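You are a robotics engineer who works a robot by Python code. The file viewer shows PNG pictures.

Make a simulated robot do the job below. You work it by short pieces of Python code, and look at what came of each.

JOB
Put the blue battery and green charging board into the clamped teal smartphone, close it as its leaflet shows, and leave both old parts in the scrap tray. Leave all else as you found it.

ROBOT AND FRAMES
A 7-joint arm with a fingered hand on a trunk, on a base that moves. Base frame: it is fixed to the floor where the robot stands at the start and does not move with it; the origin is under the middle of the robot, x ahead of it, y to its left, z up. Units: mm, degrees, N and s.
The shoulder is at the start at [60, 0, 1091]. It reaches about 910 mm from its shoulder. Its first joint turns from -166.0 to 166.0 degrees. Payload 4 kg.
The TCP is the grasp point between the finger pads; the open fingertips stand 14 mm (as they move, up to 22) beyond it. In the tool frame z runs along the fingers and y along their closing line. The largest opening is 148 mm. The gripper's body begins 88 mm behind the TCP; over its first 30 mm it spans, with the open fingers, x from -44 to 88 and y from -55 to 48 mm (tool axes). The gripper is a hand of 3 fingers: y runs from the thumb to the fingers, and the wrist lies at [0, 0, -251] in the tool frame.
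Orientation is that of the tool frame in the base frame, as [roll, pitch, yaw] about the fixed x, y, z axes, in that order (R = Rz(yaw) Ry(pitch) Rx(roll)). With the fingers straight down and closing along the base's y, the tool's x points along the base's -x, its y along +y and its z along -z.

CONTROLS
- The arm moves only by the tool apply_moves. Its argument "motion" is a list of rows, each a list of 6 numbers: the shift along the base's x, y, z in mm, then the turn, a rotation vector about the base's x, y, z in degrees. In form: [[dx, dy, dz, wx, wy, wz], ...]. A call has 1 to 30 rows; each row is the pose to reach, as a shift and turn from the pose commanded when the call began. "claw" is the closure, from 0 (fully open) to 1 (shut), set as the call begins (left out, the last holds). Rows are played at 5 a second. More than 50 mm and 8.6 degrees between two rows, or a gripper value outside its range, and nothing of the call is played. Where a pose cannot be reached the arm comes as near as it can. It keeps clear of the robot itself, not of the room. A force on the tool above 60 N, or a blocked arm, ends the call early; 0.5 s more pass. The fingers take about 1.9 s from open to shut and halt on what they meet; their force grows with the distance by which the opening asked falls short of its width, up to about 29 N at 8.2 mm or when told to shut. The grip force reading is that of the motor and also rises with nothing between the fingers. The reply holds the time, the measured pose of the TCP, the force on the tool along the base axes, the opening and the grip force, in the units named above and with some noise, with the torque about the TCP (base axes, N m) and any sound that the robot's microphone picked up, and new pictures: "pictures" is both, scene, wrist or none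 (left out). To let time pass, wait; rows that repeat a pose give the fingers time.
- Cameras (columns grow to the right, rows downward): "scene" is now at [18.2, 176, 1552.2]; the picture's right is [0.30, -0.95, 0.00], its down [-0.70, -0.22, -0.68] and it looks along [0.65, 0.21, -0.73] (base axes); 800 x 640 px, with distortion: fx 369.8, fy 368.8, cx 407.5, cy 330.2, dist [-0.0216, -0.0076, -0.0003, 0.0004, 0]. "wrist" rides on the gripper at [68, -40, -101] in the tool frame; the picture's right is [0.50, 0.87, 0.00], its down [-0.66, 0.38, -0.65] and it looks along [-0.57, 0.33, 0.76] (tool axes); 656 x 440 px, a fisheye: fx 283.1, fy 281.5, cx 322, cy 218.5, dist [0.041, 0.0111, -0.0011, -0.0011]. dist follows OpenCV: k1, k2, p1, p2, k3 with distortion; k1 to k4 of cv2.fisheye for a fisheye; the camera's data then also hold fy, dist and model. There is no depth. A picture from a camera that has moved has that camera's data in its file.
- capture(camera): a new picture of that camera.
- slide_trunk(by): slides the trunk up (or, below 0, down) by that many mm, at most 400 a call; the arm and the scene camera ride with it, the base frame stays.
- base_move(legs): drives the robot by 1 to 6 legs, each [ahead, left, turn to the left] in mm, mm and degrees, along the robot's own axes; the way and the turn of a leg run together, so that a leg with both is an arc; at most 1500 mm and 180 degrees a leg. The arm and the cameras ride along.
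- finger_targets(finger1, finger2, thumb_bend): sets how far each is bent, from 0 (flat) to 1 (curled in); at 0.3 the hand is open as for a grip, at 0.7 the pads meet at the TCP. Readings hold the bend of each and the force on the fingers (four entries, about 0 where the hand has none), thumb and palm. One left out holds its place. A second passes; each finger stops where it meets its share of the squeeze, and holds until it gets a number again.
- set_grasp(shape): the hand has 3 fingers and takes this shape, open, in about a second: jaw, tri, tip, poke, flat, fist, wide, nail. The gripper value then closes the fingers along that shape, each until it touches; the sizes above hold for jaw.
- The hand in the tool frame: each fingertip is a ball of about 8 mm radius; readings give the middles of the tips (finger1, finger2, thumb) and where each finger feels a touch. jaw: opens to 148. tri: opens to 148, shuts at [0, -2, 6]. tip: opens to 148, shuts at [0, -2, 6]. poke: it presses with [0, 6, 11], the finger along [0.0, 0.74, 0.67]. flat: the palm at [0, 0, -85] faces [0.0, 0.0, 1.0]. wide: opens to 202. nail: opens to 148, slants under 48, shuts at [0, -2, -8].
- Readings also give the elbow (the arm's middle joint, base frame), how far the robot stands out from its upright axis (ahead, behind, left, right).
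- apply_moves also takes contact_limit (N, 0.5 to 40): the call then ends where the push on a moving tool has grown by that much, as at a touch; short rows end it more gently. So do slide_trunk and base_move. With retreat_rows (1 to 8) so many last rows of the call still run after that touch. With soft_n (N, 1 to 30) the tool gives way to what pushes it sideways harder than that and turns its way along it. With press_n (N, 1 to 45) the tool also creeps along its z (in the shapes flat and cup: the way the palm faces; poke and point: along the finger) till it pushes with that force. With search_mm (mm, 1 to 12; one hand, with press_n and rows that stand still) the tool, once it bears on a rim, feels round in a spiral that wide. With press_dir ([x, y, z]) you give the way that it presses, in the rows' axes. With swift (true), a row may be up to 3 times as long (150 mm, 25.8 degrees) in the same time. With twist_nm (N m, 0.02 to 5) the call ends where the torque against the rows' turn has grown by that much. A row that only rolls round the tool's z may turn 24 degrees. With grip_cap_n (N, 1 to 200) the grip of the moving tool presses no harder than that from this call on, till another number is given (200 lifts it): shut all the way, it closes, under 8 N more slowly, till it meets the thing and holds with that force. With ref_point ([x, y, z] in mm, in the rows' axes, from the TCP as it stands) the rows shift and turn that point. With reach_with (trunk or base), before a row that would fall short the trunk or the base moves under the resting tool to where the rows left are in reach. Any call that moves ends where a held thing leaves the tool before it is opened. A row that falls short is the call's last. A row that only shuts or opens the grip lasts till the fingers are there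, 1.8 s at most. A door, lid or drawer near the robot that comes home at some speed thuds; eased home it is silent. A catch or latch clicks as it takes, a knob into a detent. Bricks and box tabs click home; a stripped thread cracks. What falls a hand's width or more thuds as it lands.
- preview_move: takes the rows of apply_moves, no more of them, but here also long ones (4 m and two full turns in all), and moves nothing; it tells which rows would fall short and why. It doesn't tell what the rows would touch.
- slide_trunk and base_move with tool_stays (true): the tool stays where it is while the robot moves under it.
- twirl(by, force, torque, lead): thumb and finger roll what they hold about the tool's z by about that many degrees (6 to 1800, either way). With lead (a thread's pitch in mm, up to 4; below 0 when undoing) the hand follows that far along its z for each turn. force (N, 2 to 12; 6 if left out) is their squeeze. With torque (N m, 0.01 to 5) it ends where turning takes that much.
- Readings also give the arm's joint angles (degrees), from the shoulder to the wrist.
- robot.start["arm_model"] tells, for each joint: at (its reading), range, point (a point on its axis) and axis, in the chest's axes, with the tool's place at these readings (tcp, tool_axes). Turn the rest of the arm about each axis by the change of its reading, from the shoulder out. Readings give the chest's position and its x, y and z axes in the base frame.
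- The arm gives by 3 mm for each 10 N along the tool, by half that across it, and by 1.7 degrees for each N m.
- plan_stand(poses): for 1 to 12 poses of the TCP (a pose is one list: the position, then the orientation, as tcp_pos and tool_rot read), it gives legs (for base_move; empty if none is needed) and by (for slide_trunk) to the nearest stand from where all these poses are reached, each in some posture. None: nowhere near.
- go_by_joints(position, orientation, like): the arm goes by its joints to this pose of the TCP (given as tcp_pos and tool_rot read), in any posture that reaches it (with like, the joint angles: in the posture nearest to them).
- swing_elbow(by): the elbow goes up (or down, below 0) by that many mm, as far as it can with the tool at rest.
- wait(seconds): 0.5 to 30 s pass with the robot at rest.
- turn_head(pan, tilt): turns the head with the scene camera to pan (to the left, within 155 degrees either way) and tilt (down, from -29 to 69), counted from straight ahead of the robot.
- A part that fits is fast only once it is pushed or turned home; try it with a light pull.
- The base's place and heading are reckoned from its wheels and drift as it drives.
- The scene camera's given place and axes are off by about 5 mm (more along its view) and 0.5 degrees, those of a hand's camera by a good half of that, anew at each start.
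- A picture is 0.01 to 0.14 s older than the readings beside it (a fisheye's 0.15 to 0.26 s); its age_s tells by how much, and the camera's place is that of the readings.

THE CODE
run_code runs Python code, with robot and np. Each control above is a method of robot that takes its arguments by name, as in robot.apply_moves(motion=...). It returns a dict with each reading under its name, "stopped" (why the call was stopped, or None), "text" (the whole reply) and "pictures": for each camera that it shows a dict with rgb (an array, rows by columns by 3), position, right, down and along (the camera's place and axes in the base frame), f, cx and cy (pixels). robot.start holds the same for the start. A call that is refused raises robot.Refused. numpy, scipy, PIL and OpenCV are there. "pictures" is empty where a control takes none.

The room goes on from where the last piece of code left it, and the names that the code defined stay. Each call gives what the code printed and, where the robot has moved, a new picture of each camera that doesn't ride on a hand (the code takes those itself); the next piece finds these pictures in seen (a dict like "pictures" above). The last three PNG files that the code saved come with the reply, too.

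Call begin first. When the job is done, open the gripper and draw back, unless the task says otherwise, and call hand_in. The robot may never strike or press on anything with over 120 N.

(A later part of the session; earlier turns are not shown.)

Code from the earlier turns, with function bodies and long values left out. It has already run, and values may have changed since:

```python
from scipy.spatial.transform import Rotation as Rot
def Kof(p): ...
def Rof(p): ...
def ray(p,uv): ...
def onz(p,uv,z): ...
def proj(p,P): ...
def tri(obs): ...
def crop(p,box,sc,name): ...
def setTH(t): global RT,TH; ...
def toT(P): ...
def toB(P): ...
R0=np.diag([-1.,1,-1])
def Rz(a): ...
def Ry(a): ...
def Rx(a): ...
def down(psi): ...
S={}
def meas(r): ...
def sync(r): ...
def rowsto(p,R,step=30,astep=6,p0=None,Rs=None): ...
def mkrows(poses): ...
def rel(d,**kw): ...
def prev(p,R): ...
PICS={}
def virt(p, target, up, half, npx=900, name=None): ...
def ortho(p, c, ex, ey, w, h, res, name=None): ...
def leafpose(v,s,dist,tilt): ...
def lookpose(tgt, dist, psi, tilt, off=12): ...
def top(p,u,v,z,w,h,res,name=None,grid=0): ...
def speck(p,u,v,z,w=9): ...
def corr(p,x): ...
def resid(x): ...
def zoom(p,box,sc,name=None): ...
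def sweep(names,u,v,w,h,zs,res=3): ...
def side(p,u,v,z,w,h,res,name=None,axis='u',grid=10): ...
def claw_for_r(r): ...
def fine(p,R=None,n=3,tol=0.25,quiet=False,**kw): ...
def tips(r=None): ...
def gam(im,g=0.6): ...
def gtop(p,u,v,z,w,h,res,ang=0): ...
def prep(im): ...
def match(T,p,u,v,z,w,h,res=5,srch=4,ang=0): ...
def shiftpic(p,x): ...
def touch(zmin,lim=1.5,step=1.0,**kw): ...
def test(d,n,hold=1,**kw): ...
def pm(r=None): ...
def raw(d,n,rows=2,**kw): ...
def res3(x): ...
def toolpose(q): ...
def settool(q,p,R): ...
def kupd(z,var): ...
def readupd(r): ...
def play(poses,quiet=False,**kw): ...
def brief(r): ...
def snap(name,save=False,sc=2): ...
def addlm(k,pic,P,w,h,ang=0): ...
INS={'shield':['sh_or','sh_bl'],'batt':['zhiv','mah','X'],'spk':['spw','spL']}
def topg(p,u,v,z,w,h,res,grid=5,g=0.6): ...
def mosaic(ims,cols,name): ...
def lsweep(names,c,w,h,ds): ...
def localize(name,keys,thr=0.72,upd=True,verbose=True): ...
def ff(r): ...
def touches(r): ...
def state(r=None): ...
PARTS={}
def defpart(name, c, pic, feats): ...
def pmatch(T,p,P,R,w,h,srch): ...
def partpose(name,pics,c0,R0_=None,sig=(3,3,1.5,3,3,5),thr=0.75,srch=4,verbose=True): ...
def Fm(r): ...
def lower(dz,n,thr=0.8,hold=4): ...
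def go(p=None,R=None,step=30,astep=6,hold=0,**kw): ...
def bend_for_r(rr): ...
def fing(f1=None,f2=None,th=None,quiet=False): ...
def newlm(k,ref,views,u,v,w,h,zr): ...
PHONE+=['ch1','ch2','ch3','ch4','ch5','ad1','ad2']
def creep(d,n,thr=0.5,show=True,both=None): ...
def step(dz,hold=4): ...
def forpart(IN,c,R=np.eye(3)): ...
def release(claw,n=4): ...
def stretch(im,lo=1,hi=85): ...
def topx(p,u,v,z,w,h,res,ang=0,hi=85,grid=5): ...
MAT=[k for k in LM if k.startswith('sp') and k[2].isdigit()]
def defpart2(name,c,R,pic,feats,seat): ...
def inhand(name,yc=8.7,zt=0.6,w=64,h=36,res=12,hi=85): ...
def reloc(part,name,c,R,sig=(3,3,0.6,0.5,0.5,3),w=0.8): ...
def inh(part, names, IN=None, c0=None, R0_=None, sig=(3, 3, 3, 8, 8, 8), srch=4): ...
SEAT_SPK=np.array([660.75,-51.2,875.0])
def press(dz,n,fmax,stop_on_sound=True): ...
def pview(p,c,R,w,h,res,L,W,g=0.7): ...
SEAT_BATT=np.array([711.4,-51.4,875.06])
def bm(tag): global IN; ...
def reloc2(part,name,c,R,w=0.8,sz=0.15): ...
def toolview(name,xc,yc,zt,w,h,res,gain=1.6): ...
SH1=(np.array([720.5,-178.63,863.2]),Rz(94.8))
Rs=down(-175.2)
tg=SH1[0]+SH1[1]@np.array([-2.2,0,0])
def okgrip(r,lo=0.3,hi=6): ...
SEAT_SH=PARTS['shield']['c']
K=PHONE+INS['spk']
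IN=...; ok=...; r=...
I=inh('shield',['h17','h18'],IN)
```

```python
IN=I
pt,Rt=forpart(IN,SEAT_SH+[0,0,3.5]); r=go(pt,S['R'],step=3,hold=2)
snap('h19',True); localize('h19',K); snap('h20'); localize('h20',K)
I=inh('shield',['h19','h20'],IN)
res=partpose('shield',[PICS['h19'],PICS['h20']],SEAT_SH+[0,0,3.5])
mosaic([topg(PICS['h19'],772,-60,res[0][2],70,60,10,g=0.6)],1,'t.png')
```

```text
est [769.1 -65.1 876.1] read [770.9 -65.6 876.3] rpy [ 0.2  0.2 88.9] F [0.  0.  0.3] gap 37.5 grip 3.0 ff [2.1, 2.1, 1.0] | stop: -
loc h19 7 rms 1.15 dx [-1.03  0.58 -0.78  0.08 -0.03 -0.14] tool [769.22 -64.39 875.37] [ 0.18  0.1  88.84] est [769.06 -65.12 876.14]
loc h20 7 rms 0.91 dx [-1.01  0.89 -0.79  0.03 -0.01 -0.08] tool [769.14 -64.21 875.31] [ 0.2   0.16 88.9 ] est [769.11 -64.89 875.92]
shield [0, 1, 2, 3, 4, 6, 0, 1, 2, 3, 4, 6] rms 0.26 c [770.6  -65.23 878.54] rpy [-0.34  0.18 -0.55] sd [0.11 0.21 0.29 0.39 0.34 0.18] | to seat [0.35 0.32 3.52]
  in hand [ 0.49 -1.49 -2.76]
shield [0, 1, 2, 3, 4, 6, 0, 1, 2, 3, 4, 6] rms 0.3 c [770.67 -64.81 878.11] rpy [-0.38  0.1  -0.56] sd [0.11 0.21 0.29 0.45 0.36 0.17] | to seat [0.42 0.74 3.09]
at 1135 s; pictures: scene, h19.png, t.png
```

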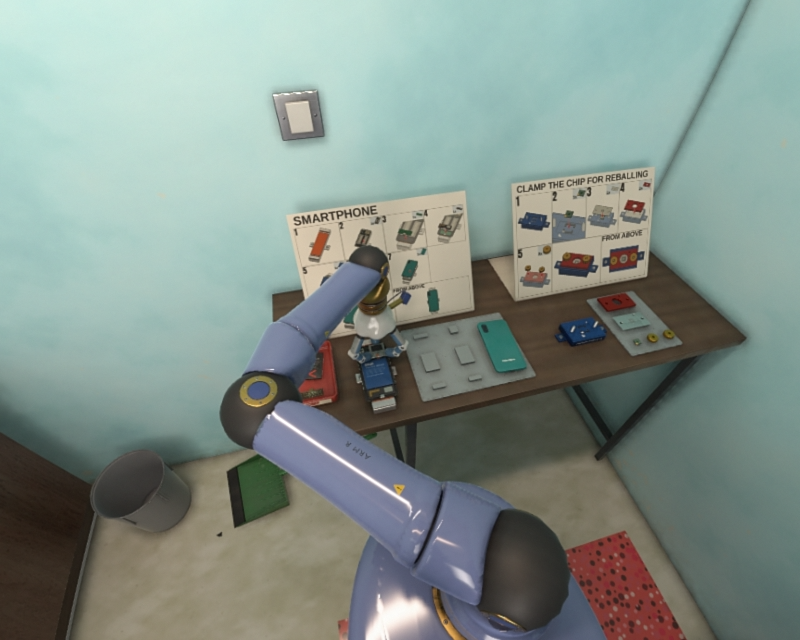

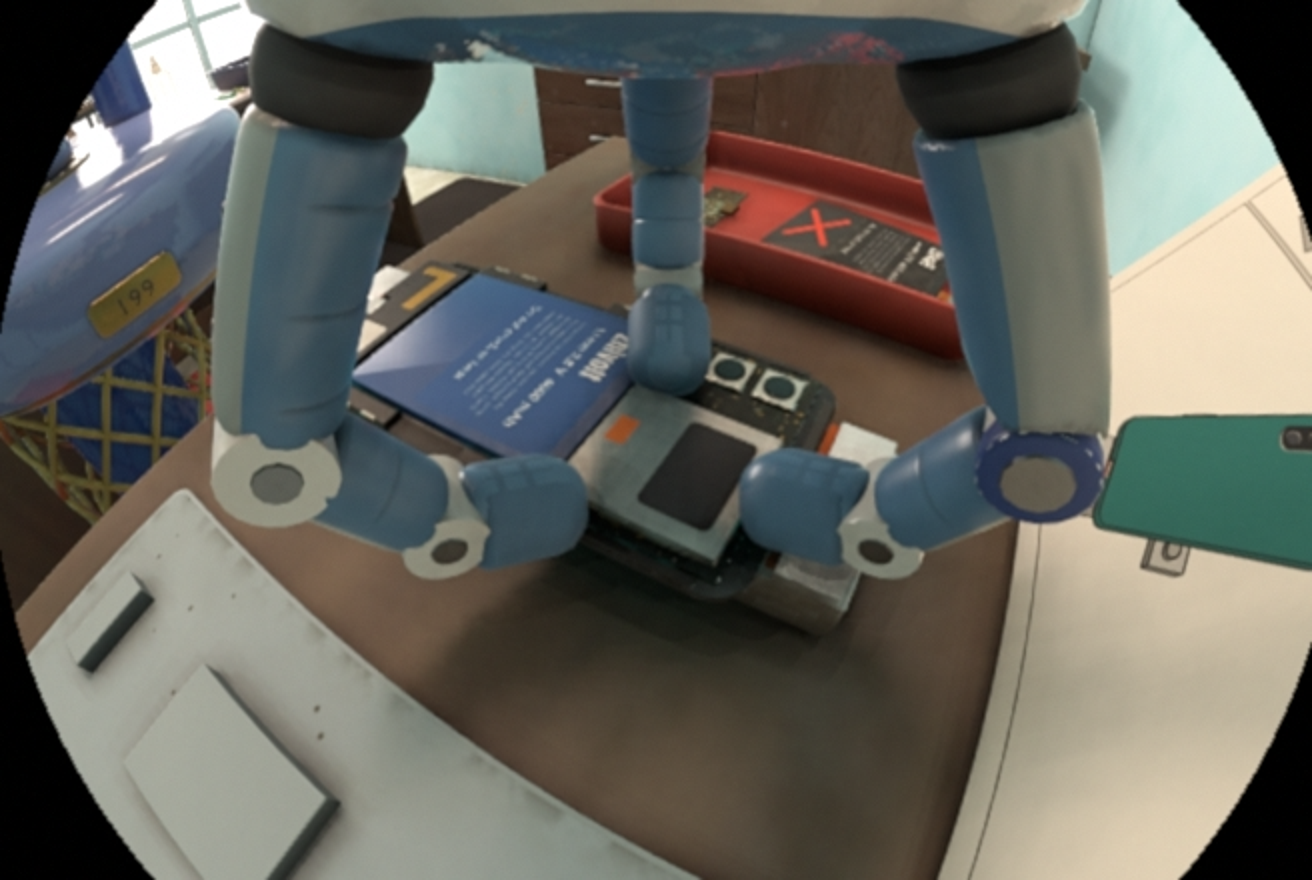

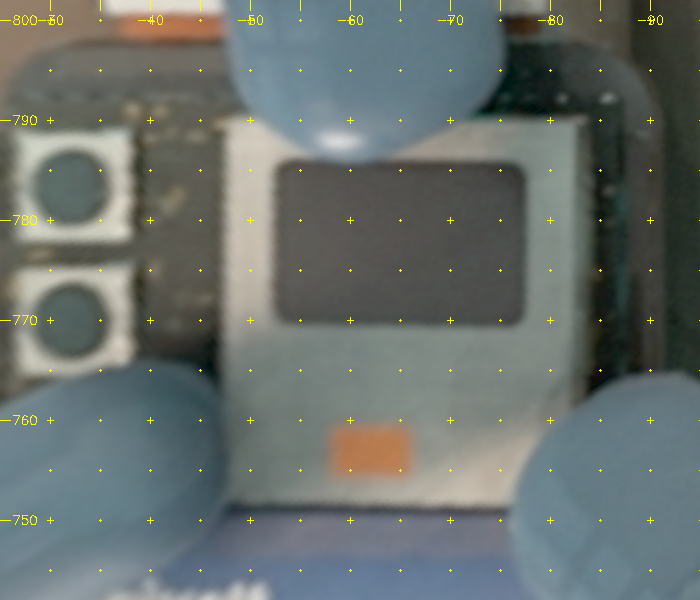

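```python
K2=[k for k in PHONE if not k.startswith('ch') and not k.startswith('ad')]+INS['spk']+['zhiv','mah']
snap('h21'); localize('h21',K2); snap('h22'); localize('h22',K2)
res=partpose('shield',[PICS['h21'],PICS['h22']],SEAT_SH+[0,0,3.5])
d=SEAT_SH-res[0]; yaw=Rot.from_matrix(res[1]).as_euler('xyz',degrees=True)[2]
print(d,yaw)
```

```text
loc h21 8 rms 0.11 dx [-0.73  0.8  -0.7   0.03  0.01 -0.05] tool [769.35 -64.31 875.42] [ 0.23  0.15 88.93] est [769.12 -64.72 875.79]
loc h22 8 rms 0.12 dx [-0.72  0.82 -0.72  0.03  0.01 -0.04] tool [769.34 -64.29 875.41] [ 0.23  0.15 88.94] est [769.16 -64.64 875.72]
shield [0, 1, 2, 3, 4, 6, 0, 1, 2, 3, 4, 6] rms 0.25 c [770.71 -64.66 878.11] rpy [-0.25 -0.2  -0.33] sd [0.11 0.22 0.3  0.44 0.38 0.2 ] | to seat [0.46 0.89 3.09]
[-0.46 -0.89 -3.09] -0.32526165810139207
at 1136 s; pictures: scene
```

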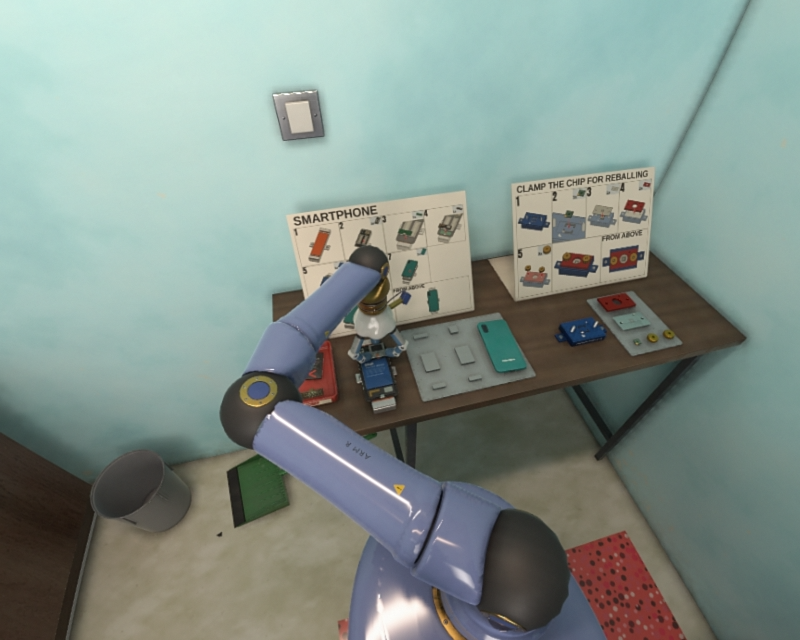

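```python
r=go(S['p']+[-0.45,-0.9,-1.0],Rz(0.3)@S['R'],hold=2)
snap('h23'); localize('h23',K2); res=partpose('shield',PICS['h23'],SEAT_SH+[0,0,2.1],sig=(3,3,0.3,3,3,5))
d=SEAT_SH-res[0]
if np.linalg.norm(d[:2])>0.3: r=rel([d[0],d[1],0],hold=1)
for i in range(7):
    r,h,st=step(-0.5)
    if Fm(r)[2]>2.0 or h or st: break
snap('h24',True); localize('h24',K2); res=partpose('shield',PICS['h24'],SEAT_SH)
```

```text
est [768.8 -65.5 874.7] read [769.3 -66.  875. ] rpy [ 0.2  0.2 88.9] F [ 0.5 -0.5  0. ] gap 38.0 grip 3.0 ff [2.1, 2.2, 1.4] | stop: -
loc h23 9 rms 0.09 dx [ 0.15  0.36 -1.03 -0.04  0.   -0.06] tool [768.64 -65.37 874.24] [ 0.28  0.15 88.99] est [768.75 -65.5  874.68]
shield [0, 1, 2, 3, 4, 6] rms 0.25 c [770.03 -65.81 877.06] rpy [-0.31 -0.21 -0.32] sd [0.1  0.19 0.25 0.57 0.51 0.27] | to seat [-0.22 -0.26  2.04]
est [769.  -65.2 874.6] read [769.4 -66.  875.1] rpy [ 0.2  0.2 88.9] F [-0.5  0.3 -0.4] gap 38.0 grip 2.6 ff [2.0, 2.2, 1.4] | stop: -
[768.97 -65.23 874.1 ] [1.9 2.1 1.4] g 2.7 F [-0.3  0.1  0. ] [[753.4, -82.2, 874.9], [754.3, -47.7, 875.2], [788.7, -67.4, 876.1]] [-8.3 -8.5 -8.5] [] 
[769.   -65.24 873.59] [2.3 2.7 1.1] g 3.1 F [-0.4  0.   0.1] [[753.4, -81.4, 874.8], [754.4, -47.6, 873.7], [788.8, -65.6, 875.6]] [-8.3 -8.5 -8.5] [] 
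[769.04 -65.24 873.1 ] [2.5 2.8 0.8] g 2.9 F [ 0.1 -0.  -0.1] [[753.9, -81.9, 873.6], [754.8, -47.9, 872.4], [789.3, -64.2, 875.1]] [-8.4 -8.5 -8.5] [] 
[769.09 -65.24 872.61] [2.2 2.4 0.9] g 2.7 F [-0.2  0.3 -0.2] [[754.1, -82.2, 873.3], [753.9, -47.5, 872.9], [789.5, -64.0, 874.6]] [-8.4 -8.5 -8.5] [] 
[769.09 -65.24 872.11] [2.1 2.4 1. ] g 2.8 F [-0.3  0.3 -0.1] [[753.2, -82.2, 871.7], [754.1, -47.4, 871.5], [789.1, -64.9, 874.0]] [-8.4 -8.5 -8.5] [] 
[769.11 -65.25 871.61] [4.1 4.1 1.2] g 3.1 F [-0.1  0.1  2.2] [[754.5, -82.8, 872.0], [755.3, -47.6, 872.1], [788.8, -66.7, 873.2]] [-8.3 -8.5 -8.5] [] 
loc h24 9 rms 0.22 dx [ 0.15 -0.92  0.11  0.    0.01  0.01] tool [768.89 -65.41 872.41] [ 0.27  0.12 88.91] est [769.11 -65.25 871.61]
shield [0, 1, 2, 3, 4, 6] rms 0.24 c [769.98 -65.62 875.03] rpy [-0.05 -0.71 -0.69] sd [0.15 0.29 0.4  0.62 0.55 0.26] | to seat [-0.27 -0.07  0.01]
at 1144 s; pictures: scene, h24.png
```

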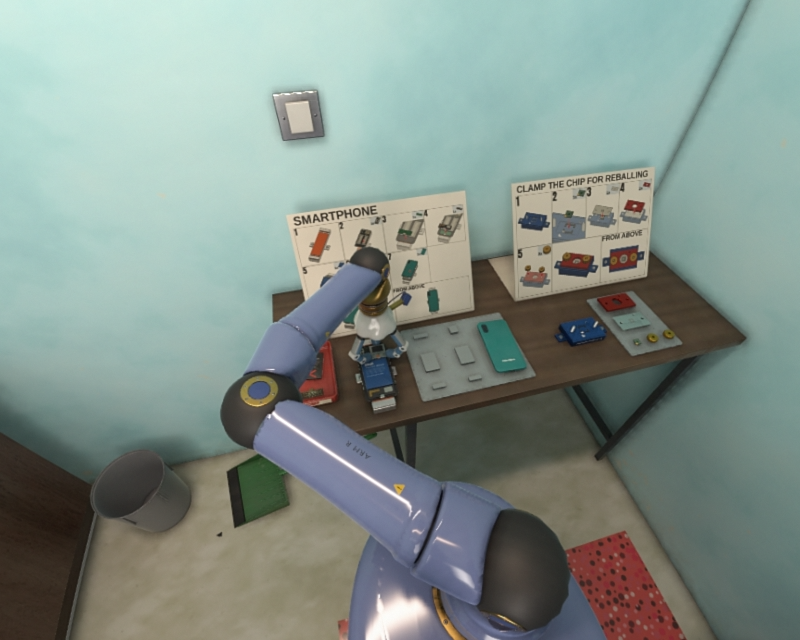

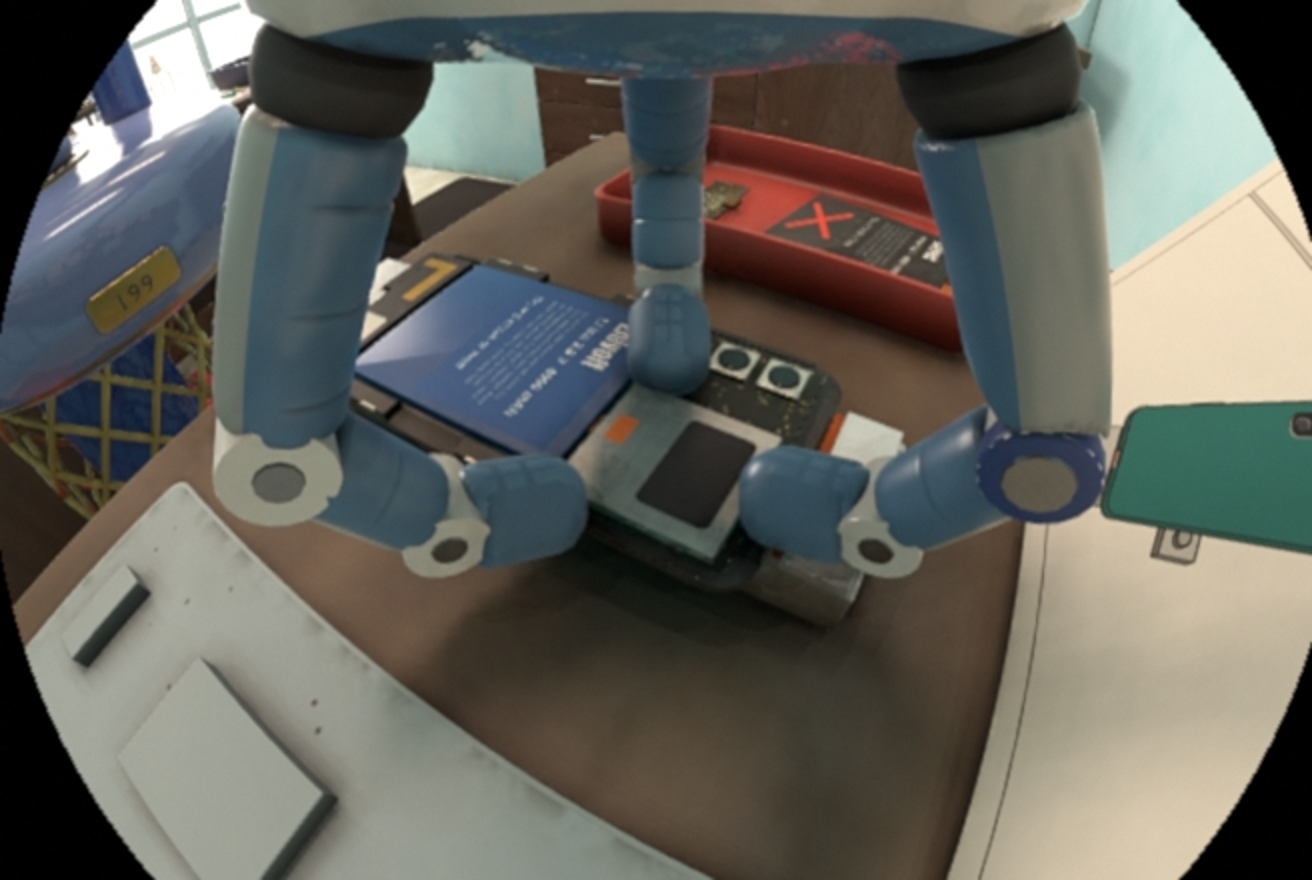

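```python
r,h,st=step(0.5)
r=release(claw_for_r(29))
for dz in (1.5,3):
    r,h,st=step(dz)
r=rel([0,0,12],step=4,hold=1)
snap('h25',True); localize('h25',K2); res=partpose('shield',PICS['h25'],SEAT_SH,sig=(3,3,0.3,3,3,5))
mosaic([topg(PICS[n],772,-60,875,70,60,10,g=0.6) for n in ('h25','o2')],2,'t.png')
```

```text
[769.08 -65.3  872.27] [2.1 2.4 0.8] g 2.7 F [0.3 0.3 0.7] [[753.6, -83.0, 873.2], [754.8, -48.4, 872.7], [789.2, -66.7, 873.9]] [-8.3 -8.5 -7.8] [] 
est [769.1 -65.3 872.3] read [769.8 -65.4 872.1] rpy [ 0.2  0.2 88.9] F [-0.1  0.1  0.7] gap 41.4 grip 0.0 ff [0.2, 0.1, 0.0] | stop: -
 tips [[754.1, -91.0, 879.9], [755.7, -38.9, 879.6], [797.1, -65.2, 879.4]] 
 touch None tool tips [[26.0, 14.5, -7.5], [-26.1, 13.9, -7.3], [-0.6, -28.0, -7.3]]
[769.14 -65.31 873.7 ] [0.  0.  0.1] g 0.2 F [-0.1 -0.2 -0.1] None [-7.8 -8.6 -8.1] [] 
[769.17 -65.34 876.71] [0.  0.1 0. ] g 0.1 F [ 0.3 -0.2  0.4] None [-7.8 -8.6 -8.1] [] 
est [769.2 -65.4 888.7] read [770.  -66.4 889.1] rpy [ 0.2  0.2 88.9] F [-0.1 -0.4 -0.5] gap 41.8 grip 0.0 ff [0.0, 0.1, 0.0] | stop: -
loc h25 8 rms 0.22 dx [ 0.08 -0.78 -0.61 -0.04  0.04  0.  ] tool [768.23 -65.57 888.45] [ 0.24  0.13 88.9 ] est [769.21 -65.39 888.73]
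shield [0, 1, 2, 3, 4, 5, 6] rms 0.3 c [770.09 -65.69 874.57] rpy [-0.13  0.19 -0.31] sd [0.2  0.34 0.57 0.61 0.58 0.27] | to seat [-0.16 -0.14 -0.45]
at 1150 s; pictures: scene, h25.png, t.png
```

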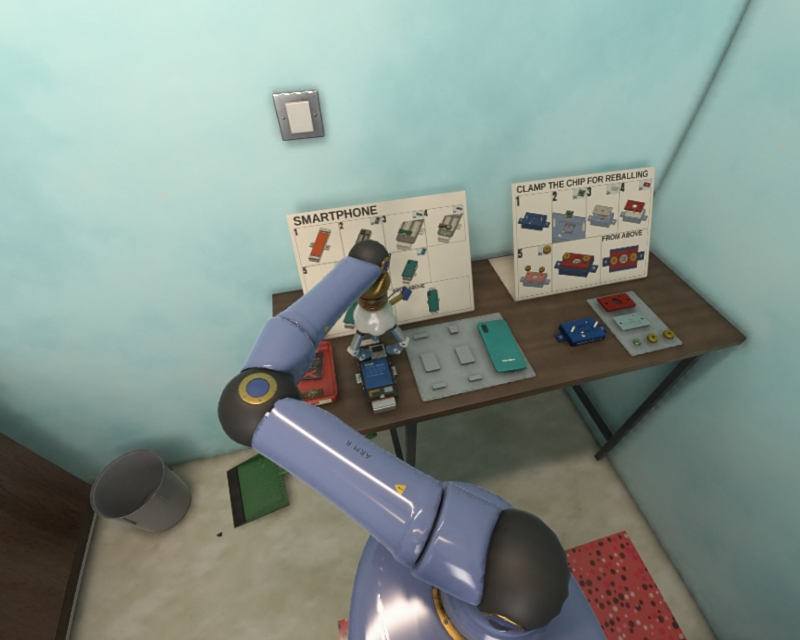

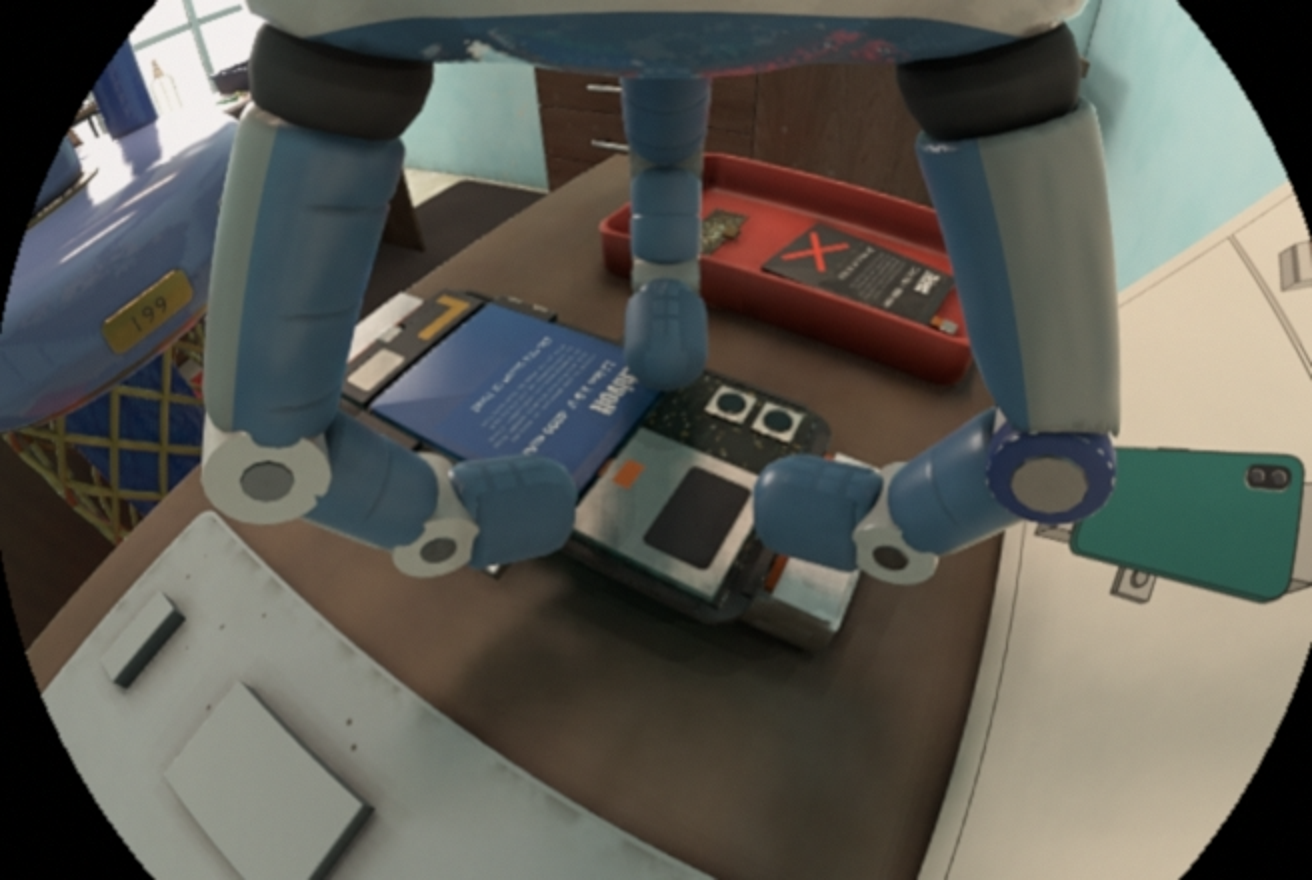

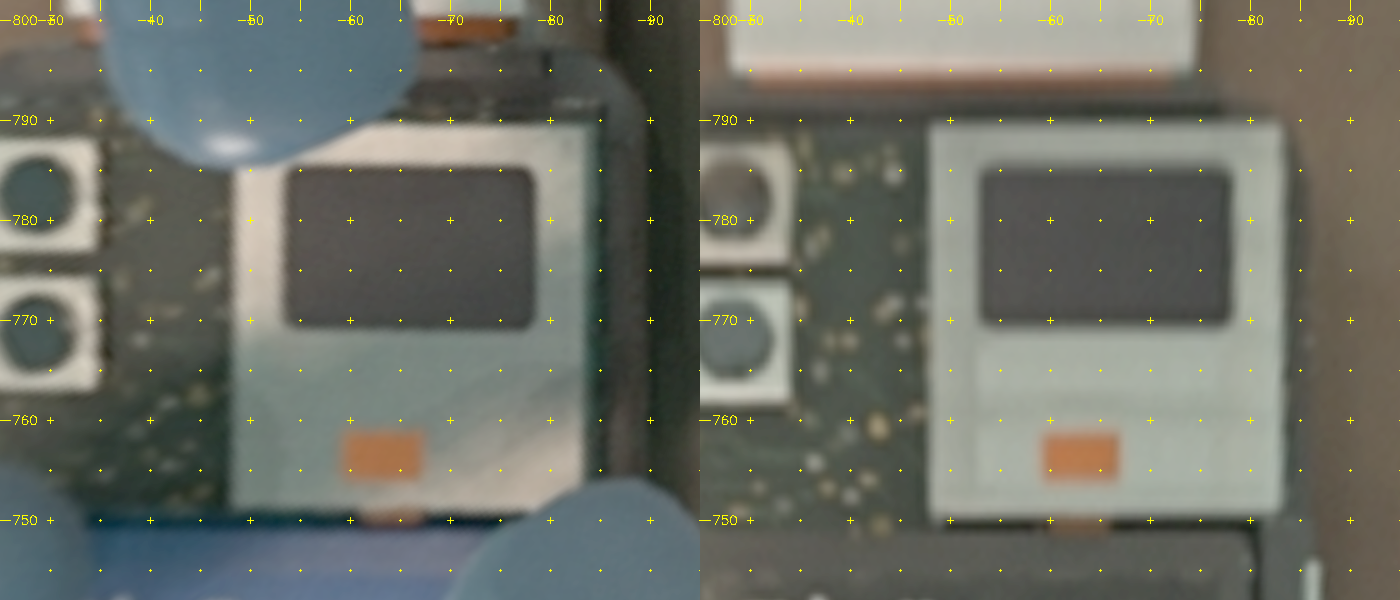

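```python
r=go([770.2,-65.6,884],down(-270),claw=claw_for_r(12),step=5,hold=8); state(r)
r=go([770.2,-65.6,876],step=3,hold=1)
r,H=press(0.6,12,9)
print(H)
```

```text
est [770.2 -65.6 884. ] read [771.4 -65.6 883.9] rpy [-0.3  0.2 89.9] F [ 0.  -0.   0.1] gap 8.2 grip 0.0 ff [0.1, 0.1, 0.0] | stop: -
 tips [[764.8, -75.3, 893.4], [764.6, -55.7, 893.0], [781.8, -65.1, 892.2]] 
 touch None tool tips [[9.7, 5.4, -9.4], [-9.9, 5.6, -9.0], [-0.5, -11.6, -8.2]]
est [770.3 -65.6 876. ] read [771.7 -65.7 876.4] rpy [-0.3  0.2 89.9] F [-0.7 -0.  -0.2] gap 8.1 grip 0.2 ff [0.0, 0.0, 0.0] | stop: -
[770.27 -65.62 875.46] [0. 0. 0.] g 0.0 F [0.1 0.3 0.5] None [-9.4 -9.  -8.2] [] 
[770.27 -65.62 874.86] [0.  0.  0.1] g 0.0 F [-0.1  0.3 -0.1] None [-9.4 -9.  -8.2] [] 
[770.29 -65.65 874.3 ] [0.1 0.  0.4] g 0.0 F [ 0.1 -0.1 -0.1] None [-9.4 -9.  -8.2] [] 
[770.33 -65.66 873.7 ] [1.6 1.2 0.5] g 0.1 F [-0.8  0.1  2.5] [[765.0, -75.6, 874.6], [763.9, -55.9, 874.3], [783.3, -65.9, 874.9]] [-8.  -8.1 -8.4] ['heard: snap'] 
['heard: snap']
at 1157 s; pictures: scene
```

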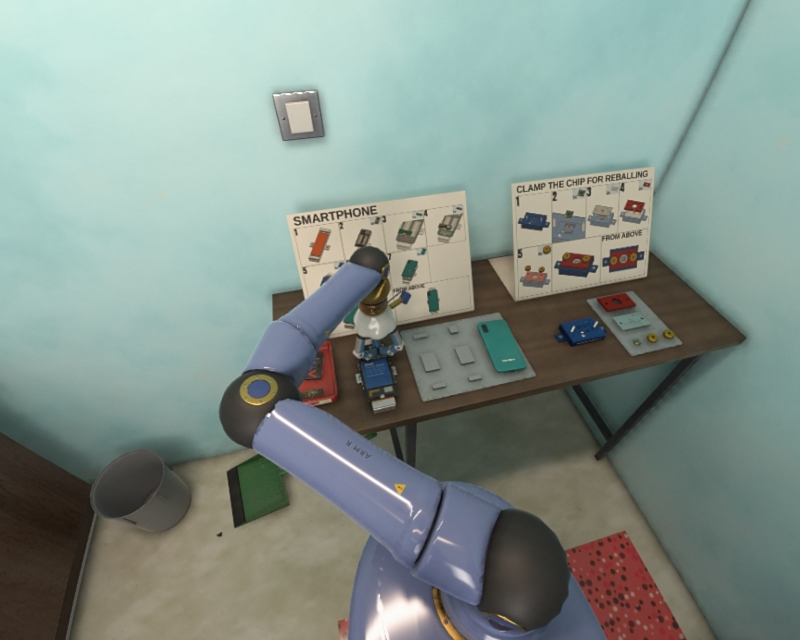

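```python
r,H=press(0.6,3,5,False)
r=rel([0,0,9],step=4)
r=go([713,-51.4,880],step=12,hold=1)
r=go([713,-51.4,875.3],step=3,hold=1)
r,H=press(0.7,6,4.5,False); print(H)
r=rel([0,0,15],step=5)
r=go([722,-51.4,912],down(-210),step=8,astep=7,claw=claw_for_r(32),hold=3)
snap('f0',False); localize('f0',K2)
r=go([722,-51.4,912],down(-120),step=8,astep=7,hold=2)
snap('f1',False); localize('f1',K2)
r=go([748,-51.4,912],down(-30),step=8,astep=7,hold=2)
snap('f2',True); localize('f2',K2)
PP=[PICS[n] for n in ('f0','f1','f2')]
for nm,c in (('shield',SEAT_SH),('batt',SEAT_BATT),('spk',SEAT_SPK)): partpose(nm,PP,c)
```

```text
[770.38 -65.67 873.12] [1.4 1.  1.2] g 0.0 F [-0.3 -0.1  3.3] [[764.0, -75.3, 872.9], [764.3, -55.6, 874.1], [781.7, -66.1, 873.3]] [-8.  -8.1 -8.4] [] 
[770.38 -65.67 872.52] [1.  2.8 1.7] g 0.0 F [-0.2 -0.5  5.7] [[764.4, -76.3, 872.7], [763.9, -56.1, 873.2], [781.1, -65.6, 872.0]] [-8.5 -8.1 -8.4] [] 
est [770.4 -65.7 881.5] read [770.5 -66.3 882. ] rpy [-0.3  0.2 89.9] F [ 0.5 -0.2  0.9] gap 8.1 grip 0.1 ff [0.1, 0.0, 0.0] | stop: -
est [713.  -51.3 880. ] read [712.8 -50.8 880.3] rpy [-0.4  0.2 89.9] F [-0.6 -0.3 -0.5] gap 8.0 grip 0.2 ff [0.1, 0.0, 0.1] | stop: -
est [713.  -51.4 875.3] read [712.7 -50.9 875.7] rpy [-0.2  0.2 90. ] F [-0.2  0.1  0.7] gap 8.0 grip 0.1 ff [0.1, 0.0, 0.0] | stop: -
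[713.   -51.31 874.65] [0.5 0.4 0.1] g 0.0 F [-0.1  0.2  1. ] [[707.1, -61.9, 874.5], [707.2, -41.4, 875.3], None] [-8.  -8.  -8.4] [] 
[713.   -51.31 873.95] [0.  0.4 0.1] g 0.1 F [-0.3  0.1  0.2] [None, [706.9, -40.5, 874.1], None] [-9.  -8.  -8.4] [] 
[713.03 -51.39 873.26] [0.9 1.2 0.7] g 0.1 F [-0.6 -0.6  3. ] [[706.8, -61.1, 874.8], [706.4, -40.9, 875.0], [724.8, -50.6, 875.0]] [-8.4 -8.7 -8.4] [] 
[713.09 -51.4  872.57] [2.1 1.9 0. ] g 0.0 F [-0.9 -0.2  3.9] [[707.1, -61.3, 872.2], [706.3, -42.2, 873.3], None] [-8.2 -8.4 -8.4] [] 
[713.16 -51.44 871.88] [1.4 2.5 1.3] g 0.0 F [-0.3 -1.1  5.2] [[707.3, -61.5, 872.3], [706.4, -40.6, 873.3], [725.0, -51.7, 873.0]] [-8.2 -8.4 -8.4] [] 
[]
est [713.2 -51.4 886.9] read [713.8 -50.8 887. ] rpy [-0.2  0.2 89.9] F [-0.8 -0.1 -0.2] gap 7.8 grip 0.0 ff [0.0, 0.0, 0.1] | stop: -
est [722.2 -51.5 912. ] read [722.5 -51.6 912.1] rpy [ -0.2   0.2 150.3] F [ 0.3  0.4 -0.2] gap 48.7 grip 0.0 ff [0.1, 0.0, 0.0] | stop: -
loc f0 11 rms 0.15 dx [ 0.86  0.16  0.09  0.03 -0.    0.07] tool [721.86 -53.01 911.77] [ -0.11   0.16 150.21] est [722.16 -51.47 912.04]
est [722.6 -50.9 911.7] read [723.2 -50.4 911.4] rpy [   0.     0.1 -120. ] F [-0.2 -0.  -0.3] gap 48.7 grip 0.0 ff [0.0, 0.1, 0.0] | stop: -
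loc f1 13 rms 0.17 dx [ 0.24 -0.05  1.12 -0.01 -0.03 -0.07] tool [722.61 -50.98 911.88] [   0.01    0.16 -120.06] est [722.62 -50.86 911.68]
est [748.1 -50.6 912.6] read [748.2 -49.9 913.1] rpy [ -0.3  -0.2 -29.8] F [ 0.   0.2 -0.4] gap 48.7 grip 0.1 ff [0.0, 0.0, 0.1] | stop: -
loc f2 12 rms 0.28 dx [-0.5  -0.68  0.46 -0.03 -0.02 -0.02] tool [748.1  -50.89 912.82] [ -0.3   -0.02 -29.89] est [748.13 -50.57 912.6 ]
shield [0, 1, 2, 3, 4, 5, 6, 0, 1, 2, 3, 4, 5, 6] rms 0.15 c [770.2  -65.55 874.98] rpy [-0.39 -0.54 -0.37] sd [0.04 0.04 0.08 0.51 0.38 0.14] | to seat [-0.05 -0.   -0.04]
batt [0, 1, 2, 3, 4, 5, 6, 7, 8, 0, 1, 2, 3, 4, 5, 6, 7, 8, 0, 1, 2, 3, 4, 5, 6, 7, 8, 9] rms 0.18 c [711.46 -51.35 874.95] rpy [ 0.   -0.23 -0.16] sd [0.03 0.03 0.09 0.26 0.3  0.09] | to seat [ 0.06  0.05 -0.11]
spk [0, 1, 2, 3, 4, 5, 6, 7, 0, 2, 3, 5, 0, 4, 5] rms 0.3 c [660.67 -51.22 875.01] rpy [ 0.33 -0.24 -0.1 ] sd [0.05 0.04 0.09 0.21 0.67 0.13] | to seat [-0.08 -0.02  0.01]
at 1179 s; pictures: scene, f2.png
```

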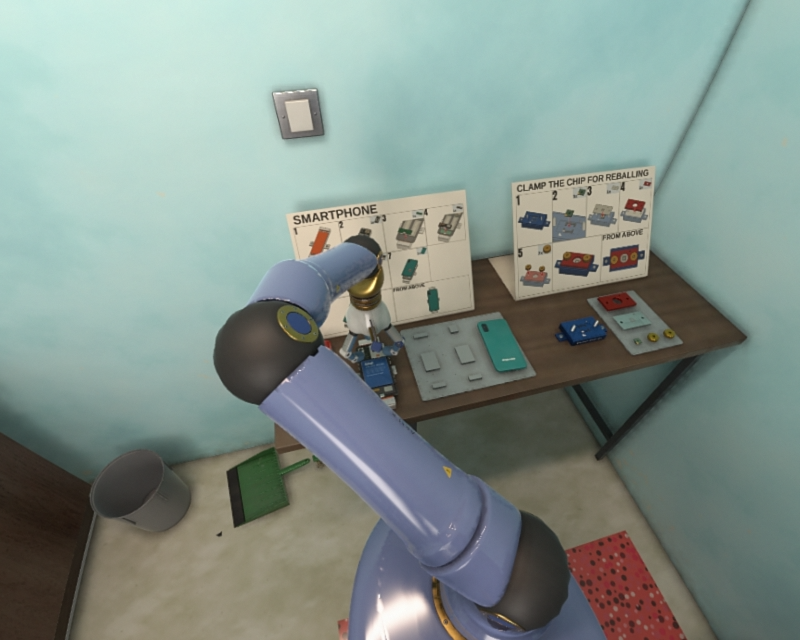

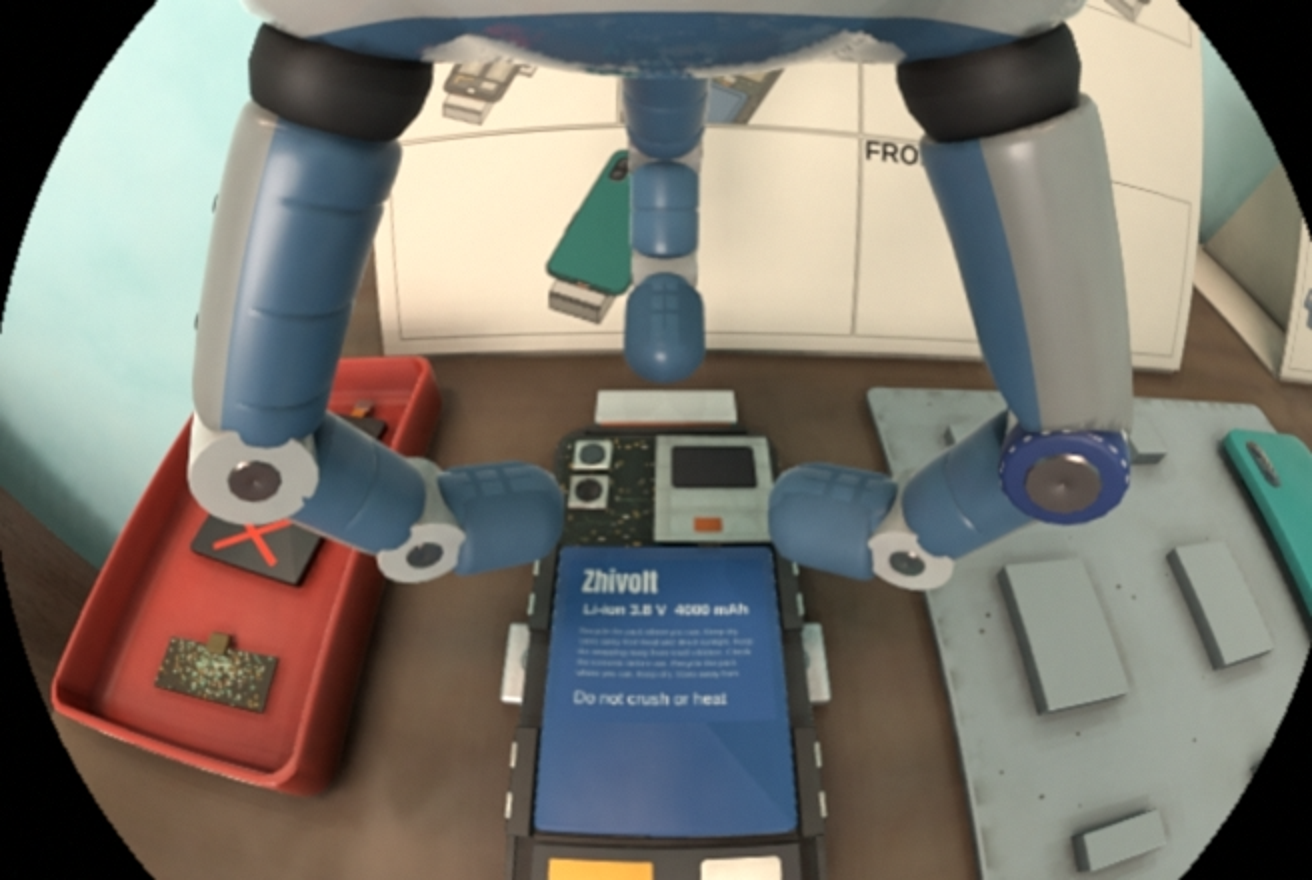

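```python
r=robot.set_grasp(shape='jaw'); S['r']=r
r=go(claw=claw_for_r(72),hold=3)
r=go([745,-355,935],down(-30),step=20,astep=7,hold=2)
snap('v0',True); localize('v0',MAT,thr=0.65)
r=go([735,-355,935],down(-120),step=20,astep=7,hold=2)
snap('v1',False); localize('v1',MAT,thr=0.65)
r=go([735,-337,925],down(0),step=20,astep=7,hold=2)
snap('v2',True); localize('v2',MAT,thr=0.65)
print(sweep(['v0','v1','v2'],785,-333,20,36,np.arange(862,872,0.1)), sweep(['v0','v1','v2'],678,-355,32,14,np.arange(862,872,0.1)))
mosaic([topg(PICS[n],731.5,-355.5,867,100,176,5,g=0.8) for n in ('v0','v1','v2')],3,'t.png')
```

```text
est [748.1 -50.8 912.8] read [748.3 -49.8 913.1] rpy [ -0.3  -0.2 -29.9] F [ 0.1 -0.   0.2] gap 126.5 grip 0.1 ff [0.1, 0.1, 0.0] | stop: -
est [ 745.4 -354.5  934.2] read [ 745.7 -354.2  933.8] rpy [ -0.2  -0.1 -29.9] F [0.4 0.3 0. ] gap 126.5 grip 0.1 ff [0.0, 0.1, 0.0] | stop: -
loc v0 7 rms 0.38 dx [-1.    0.55 -0.13 -0.04  0.06  0.14] tool [ 744.72 -354.9   933.29] [  0.09   0.07 -29.74] est [ 745.42 -354.51  934.22]
est [ 735.1 -354.9  935.4] read [ 735.2 -354.8  935.7] rpy [   0.1   -0.2 -120.2] F [ 0.4  0.2 -0.1] gap 126.5 grip 0.1 ff [0.0, 0.0, 0.1] | stop: -
loc v1 2 rms 0.1 dx [-0.9   1.01 -0.4   0.06  0.08 -0.04] tool [ 733.72 -356.24  935.34] [   0.09   -0.19 -120.14] est [ 735.13 -354.91  935.38]
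est [ 735.6 -336.6  925.3] read [ 735.9 -336.4  925.4] rpy [-0.   0.  -0.2] F [ 0.  -0.2  0.1] gap 126.5 grip 0.1 ff [0.0, 0.0, 0.0] | stop: -
loc v2 8 rms 0.23 dx [-0.89 -0.   -0.25 -0.04  0.09  0.  ] tool [ 735.01 -336.25  924.94] [ 0.05  0.08 -0.28] est [ 735.59 -336.6   925.27]
(np.float64(865.8000000000009), np.float64(0.57)) (np.float64(866.500000000001), np.float64(0.91))
at 1195 s; pictures: scene, v0.png, v2.png, t.png
```

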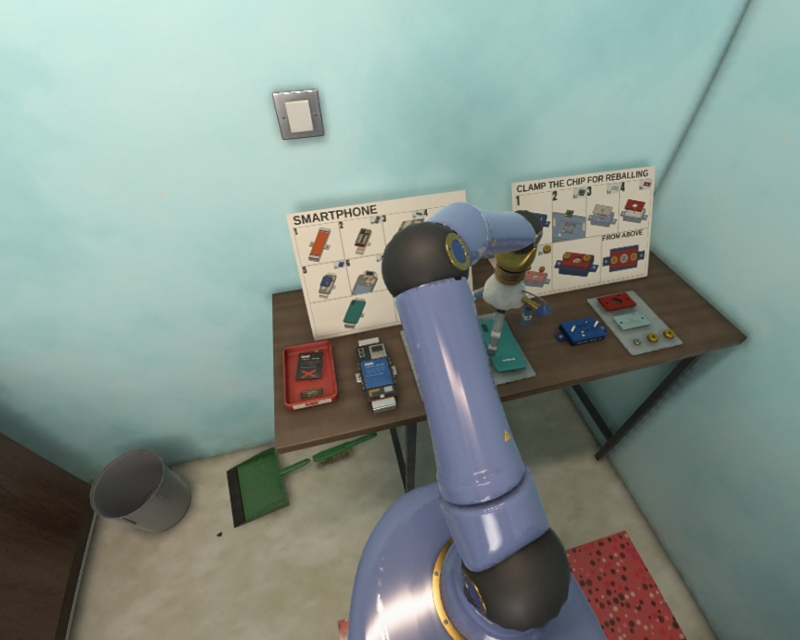

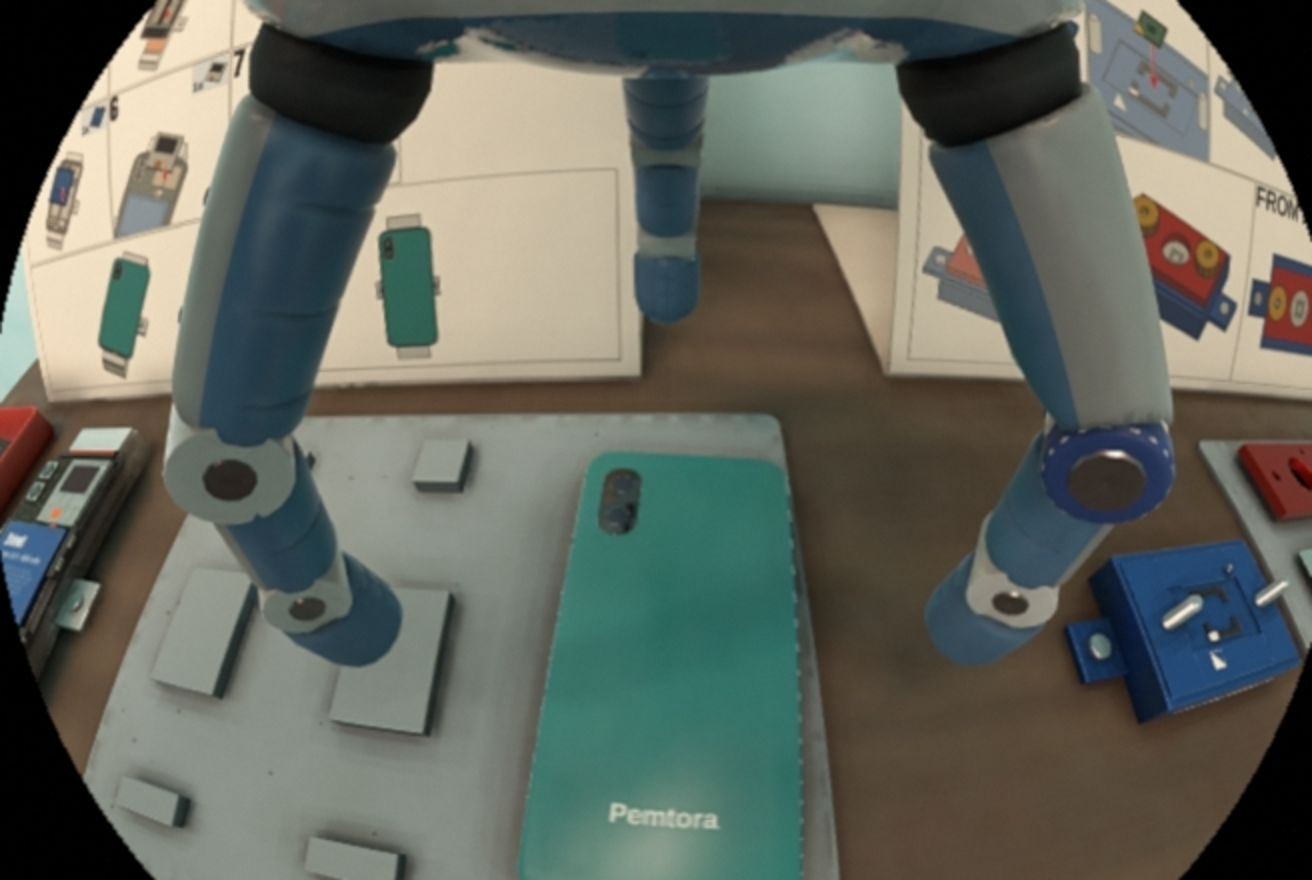

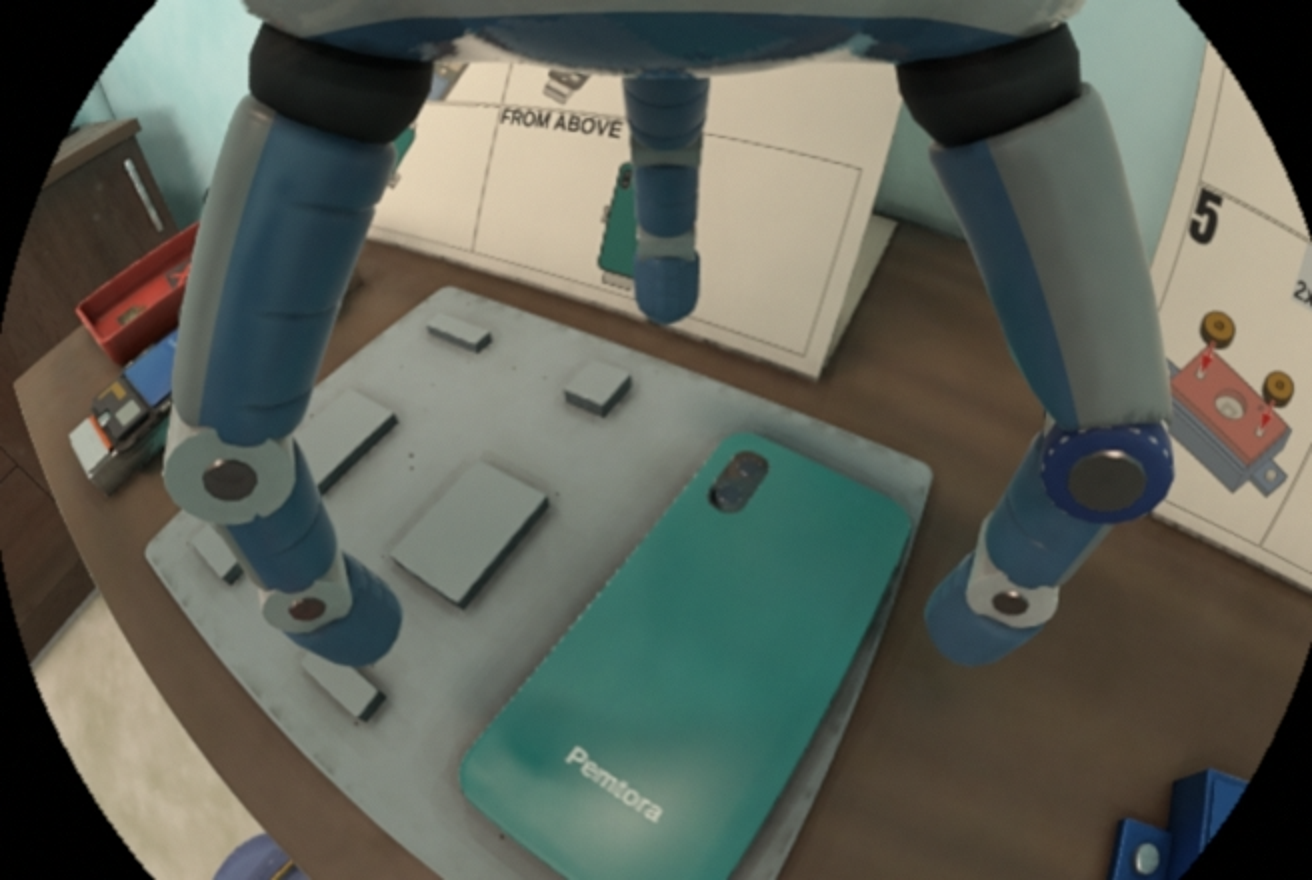

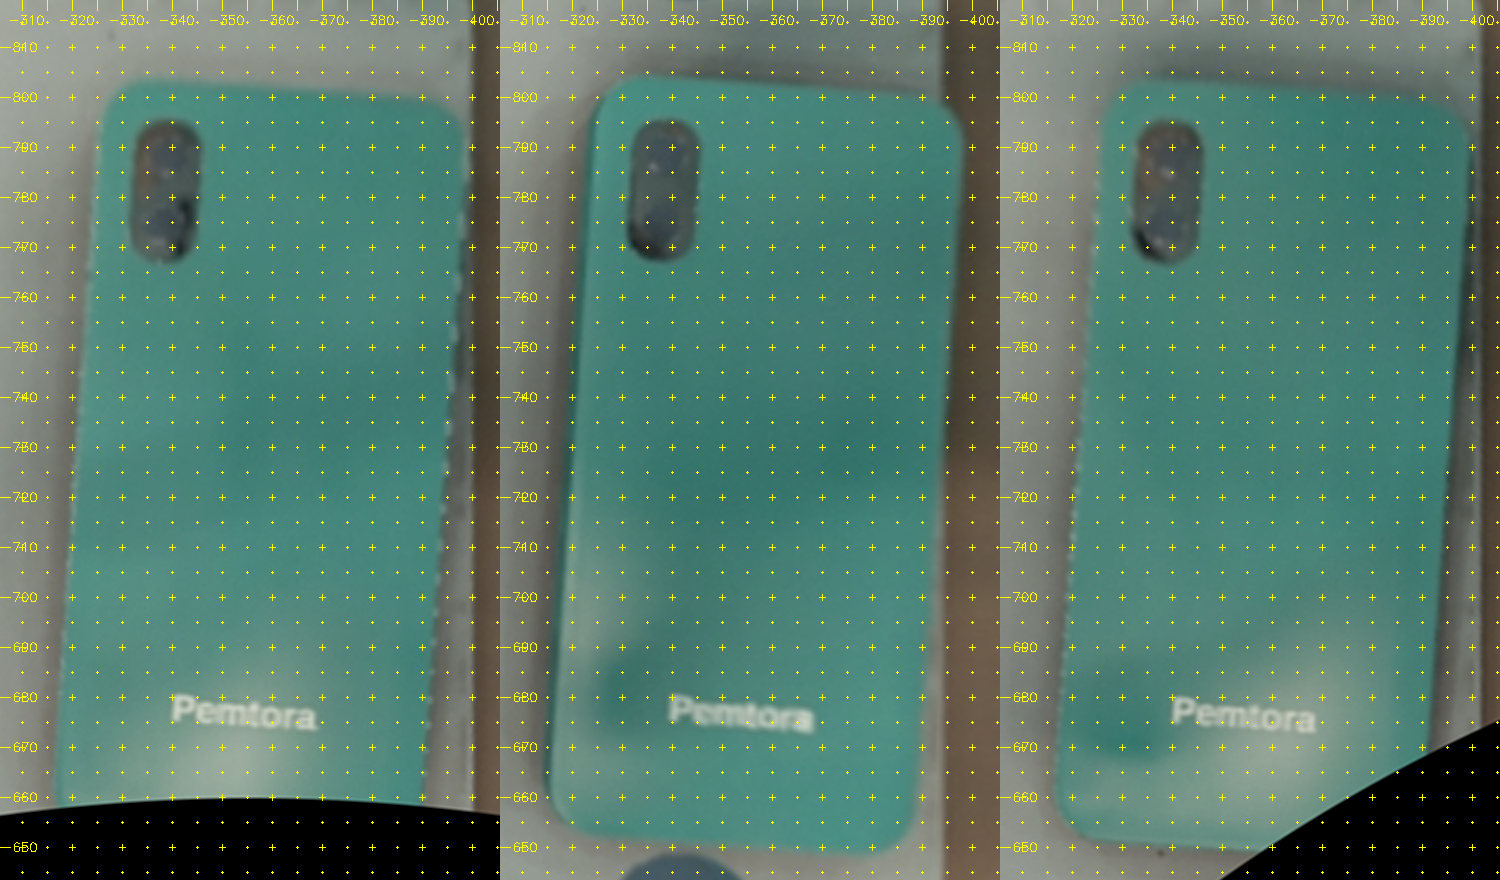

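```python
for n in ['a0','a1','a2','a3','g0','g1','g2','c0','c1','c2']:
    try:
        tp,tR=toolpose(PICS[n]); print(n,tp,Rot.from_matrix(tR@R0.T).as_euler('xyz',degrees=True).round(1))
    except Exception as e: print(n,e)
mosaic([topg(PICS[n],722,-51.5,876.2,90,196,4.5,g=0.8) for n in ('a0','a1','a2','a3')],4,'t.png')
mosaic([zoom(PICS[n],(0,0,656,440),1.2) for n in ('g1','g2','c0','c1')],2,'z.png')
```

```text
a0 [723.2  -48.57 952.06] [-10.2  17.4 -31.4]
a1 [713.92 -51.41 925.82] [-0.2  0.1  0.2]
a2 [714.92 -50.88 925.63] [ -0.2   0.2 -90.1]
a3 [719.44 -51.84 924.88] [  -0.1    0.2 -180. ]
g0 [722.28 -35.48 876.54] [ 0.1  0.3 -0.2]
g1 [722.91 -36.34 874.88] [-0.2  0.3 -0. ]
g2 [721.48 -37.62 885.03] [ 0.   0.2 -0.2]
c0 [674.66 -53.67 901.24] [  -0.     0.1 -119.9]
c1 [669.5  -51.7  899.92] [  0.   -0.1 149.9]
c2 [674.25 -53.12 900.19] [  -0.1    0.  -120.1]
at 1195 s; pictures: t.png, z.png
```

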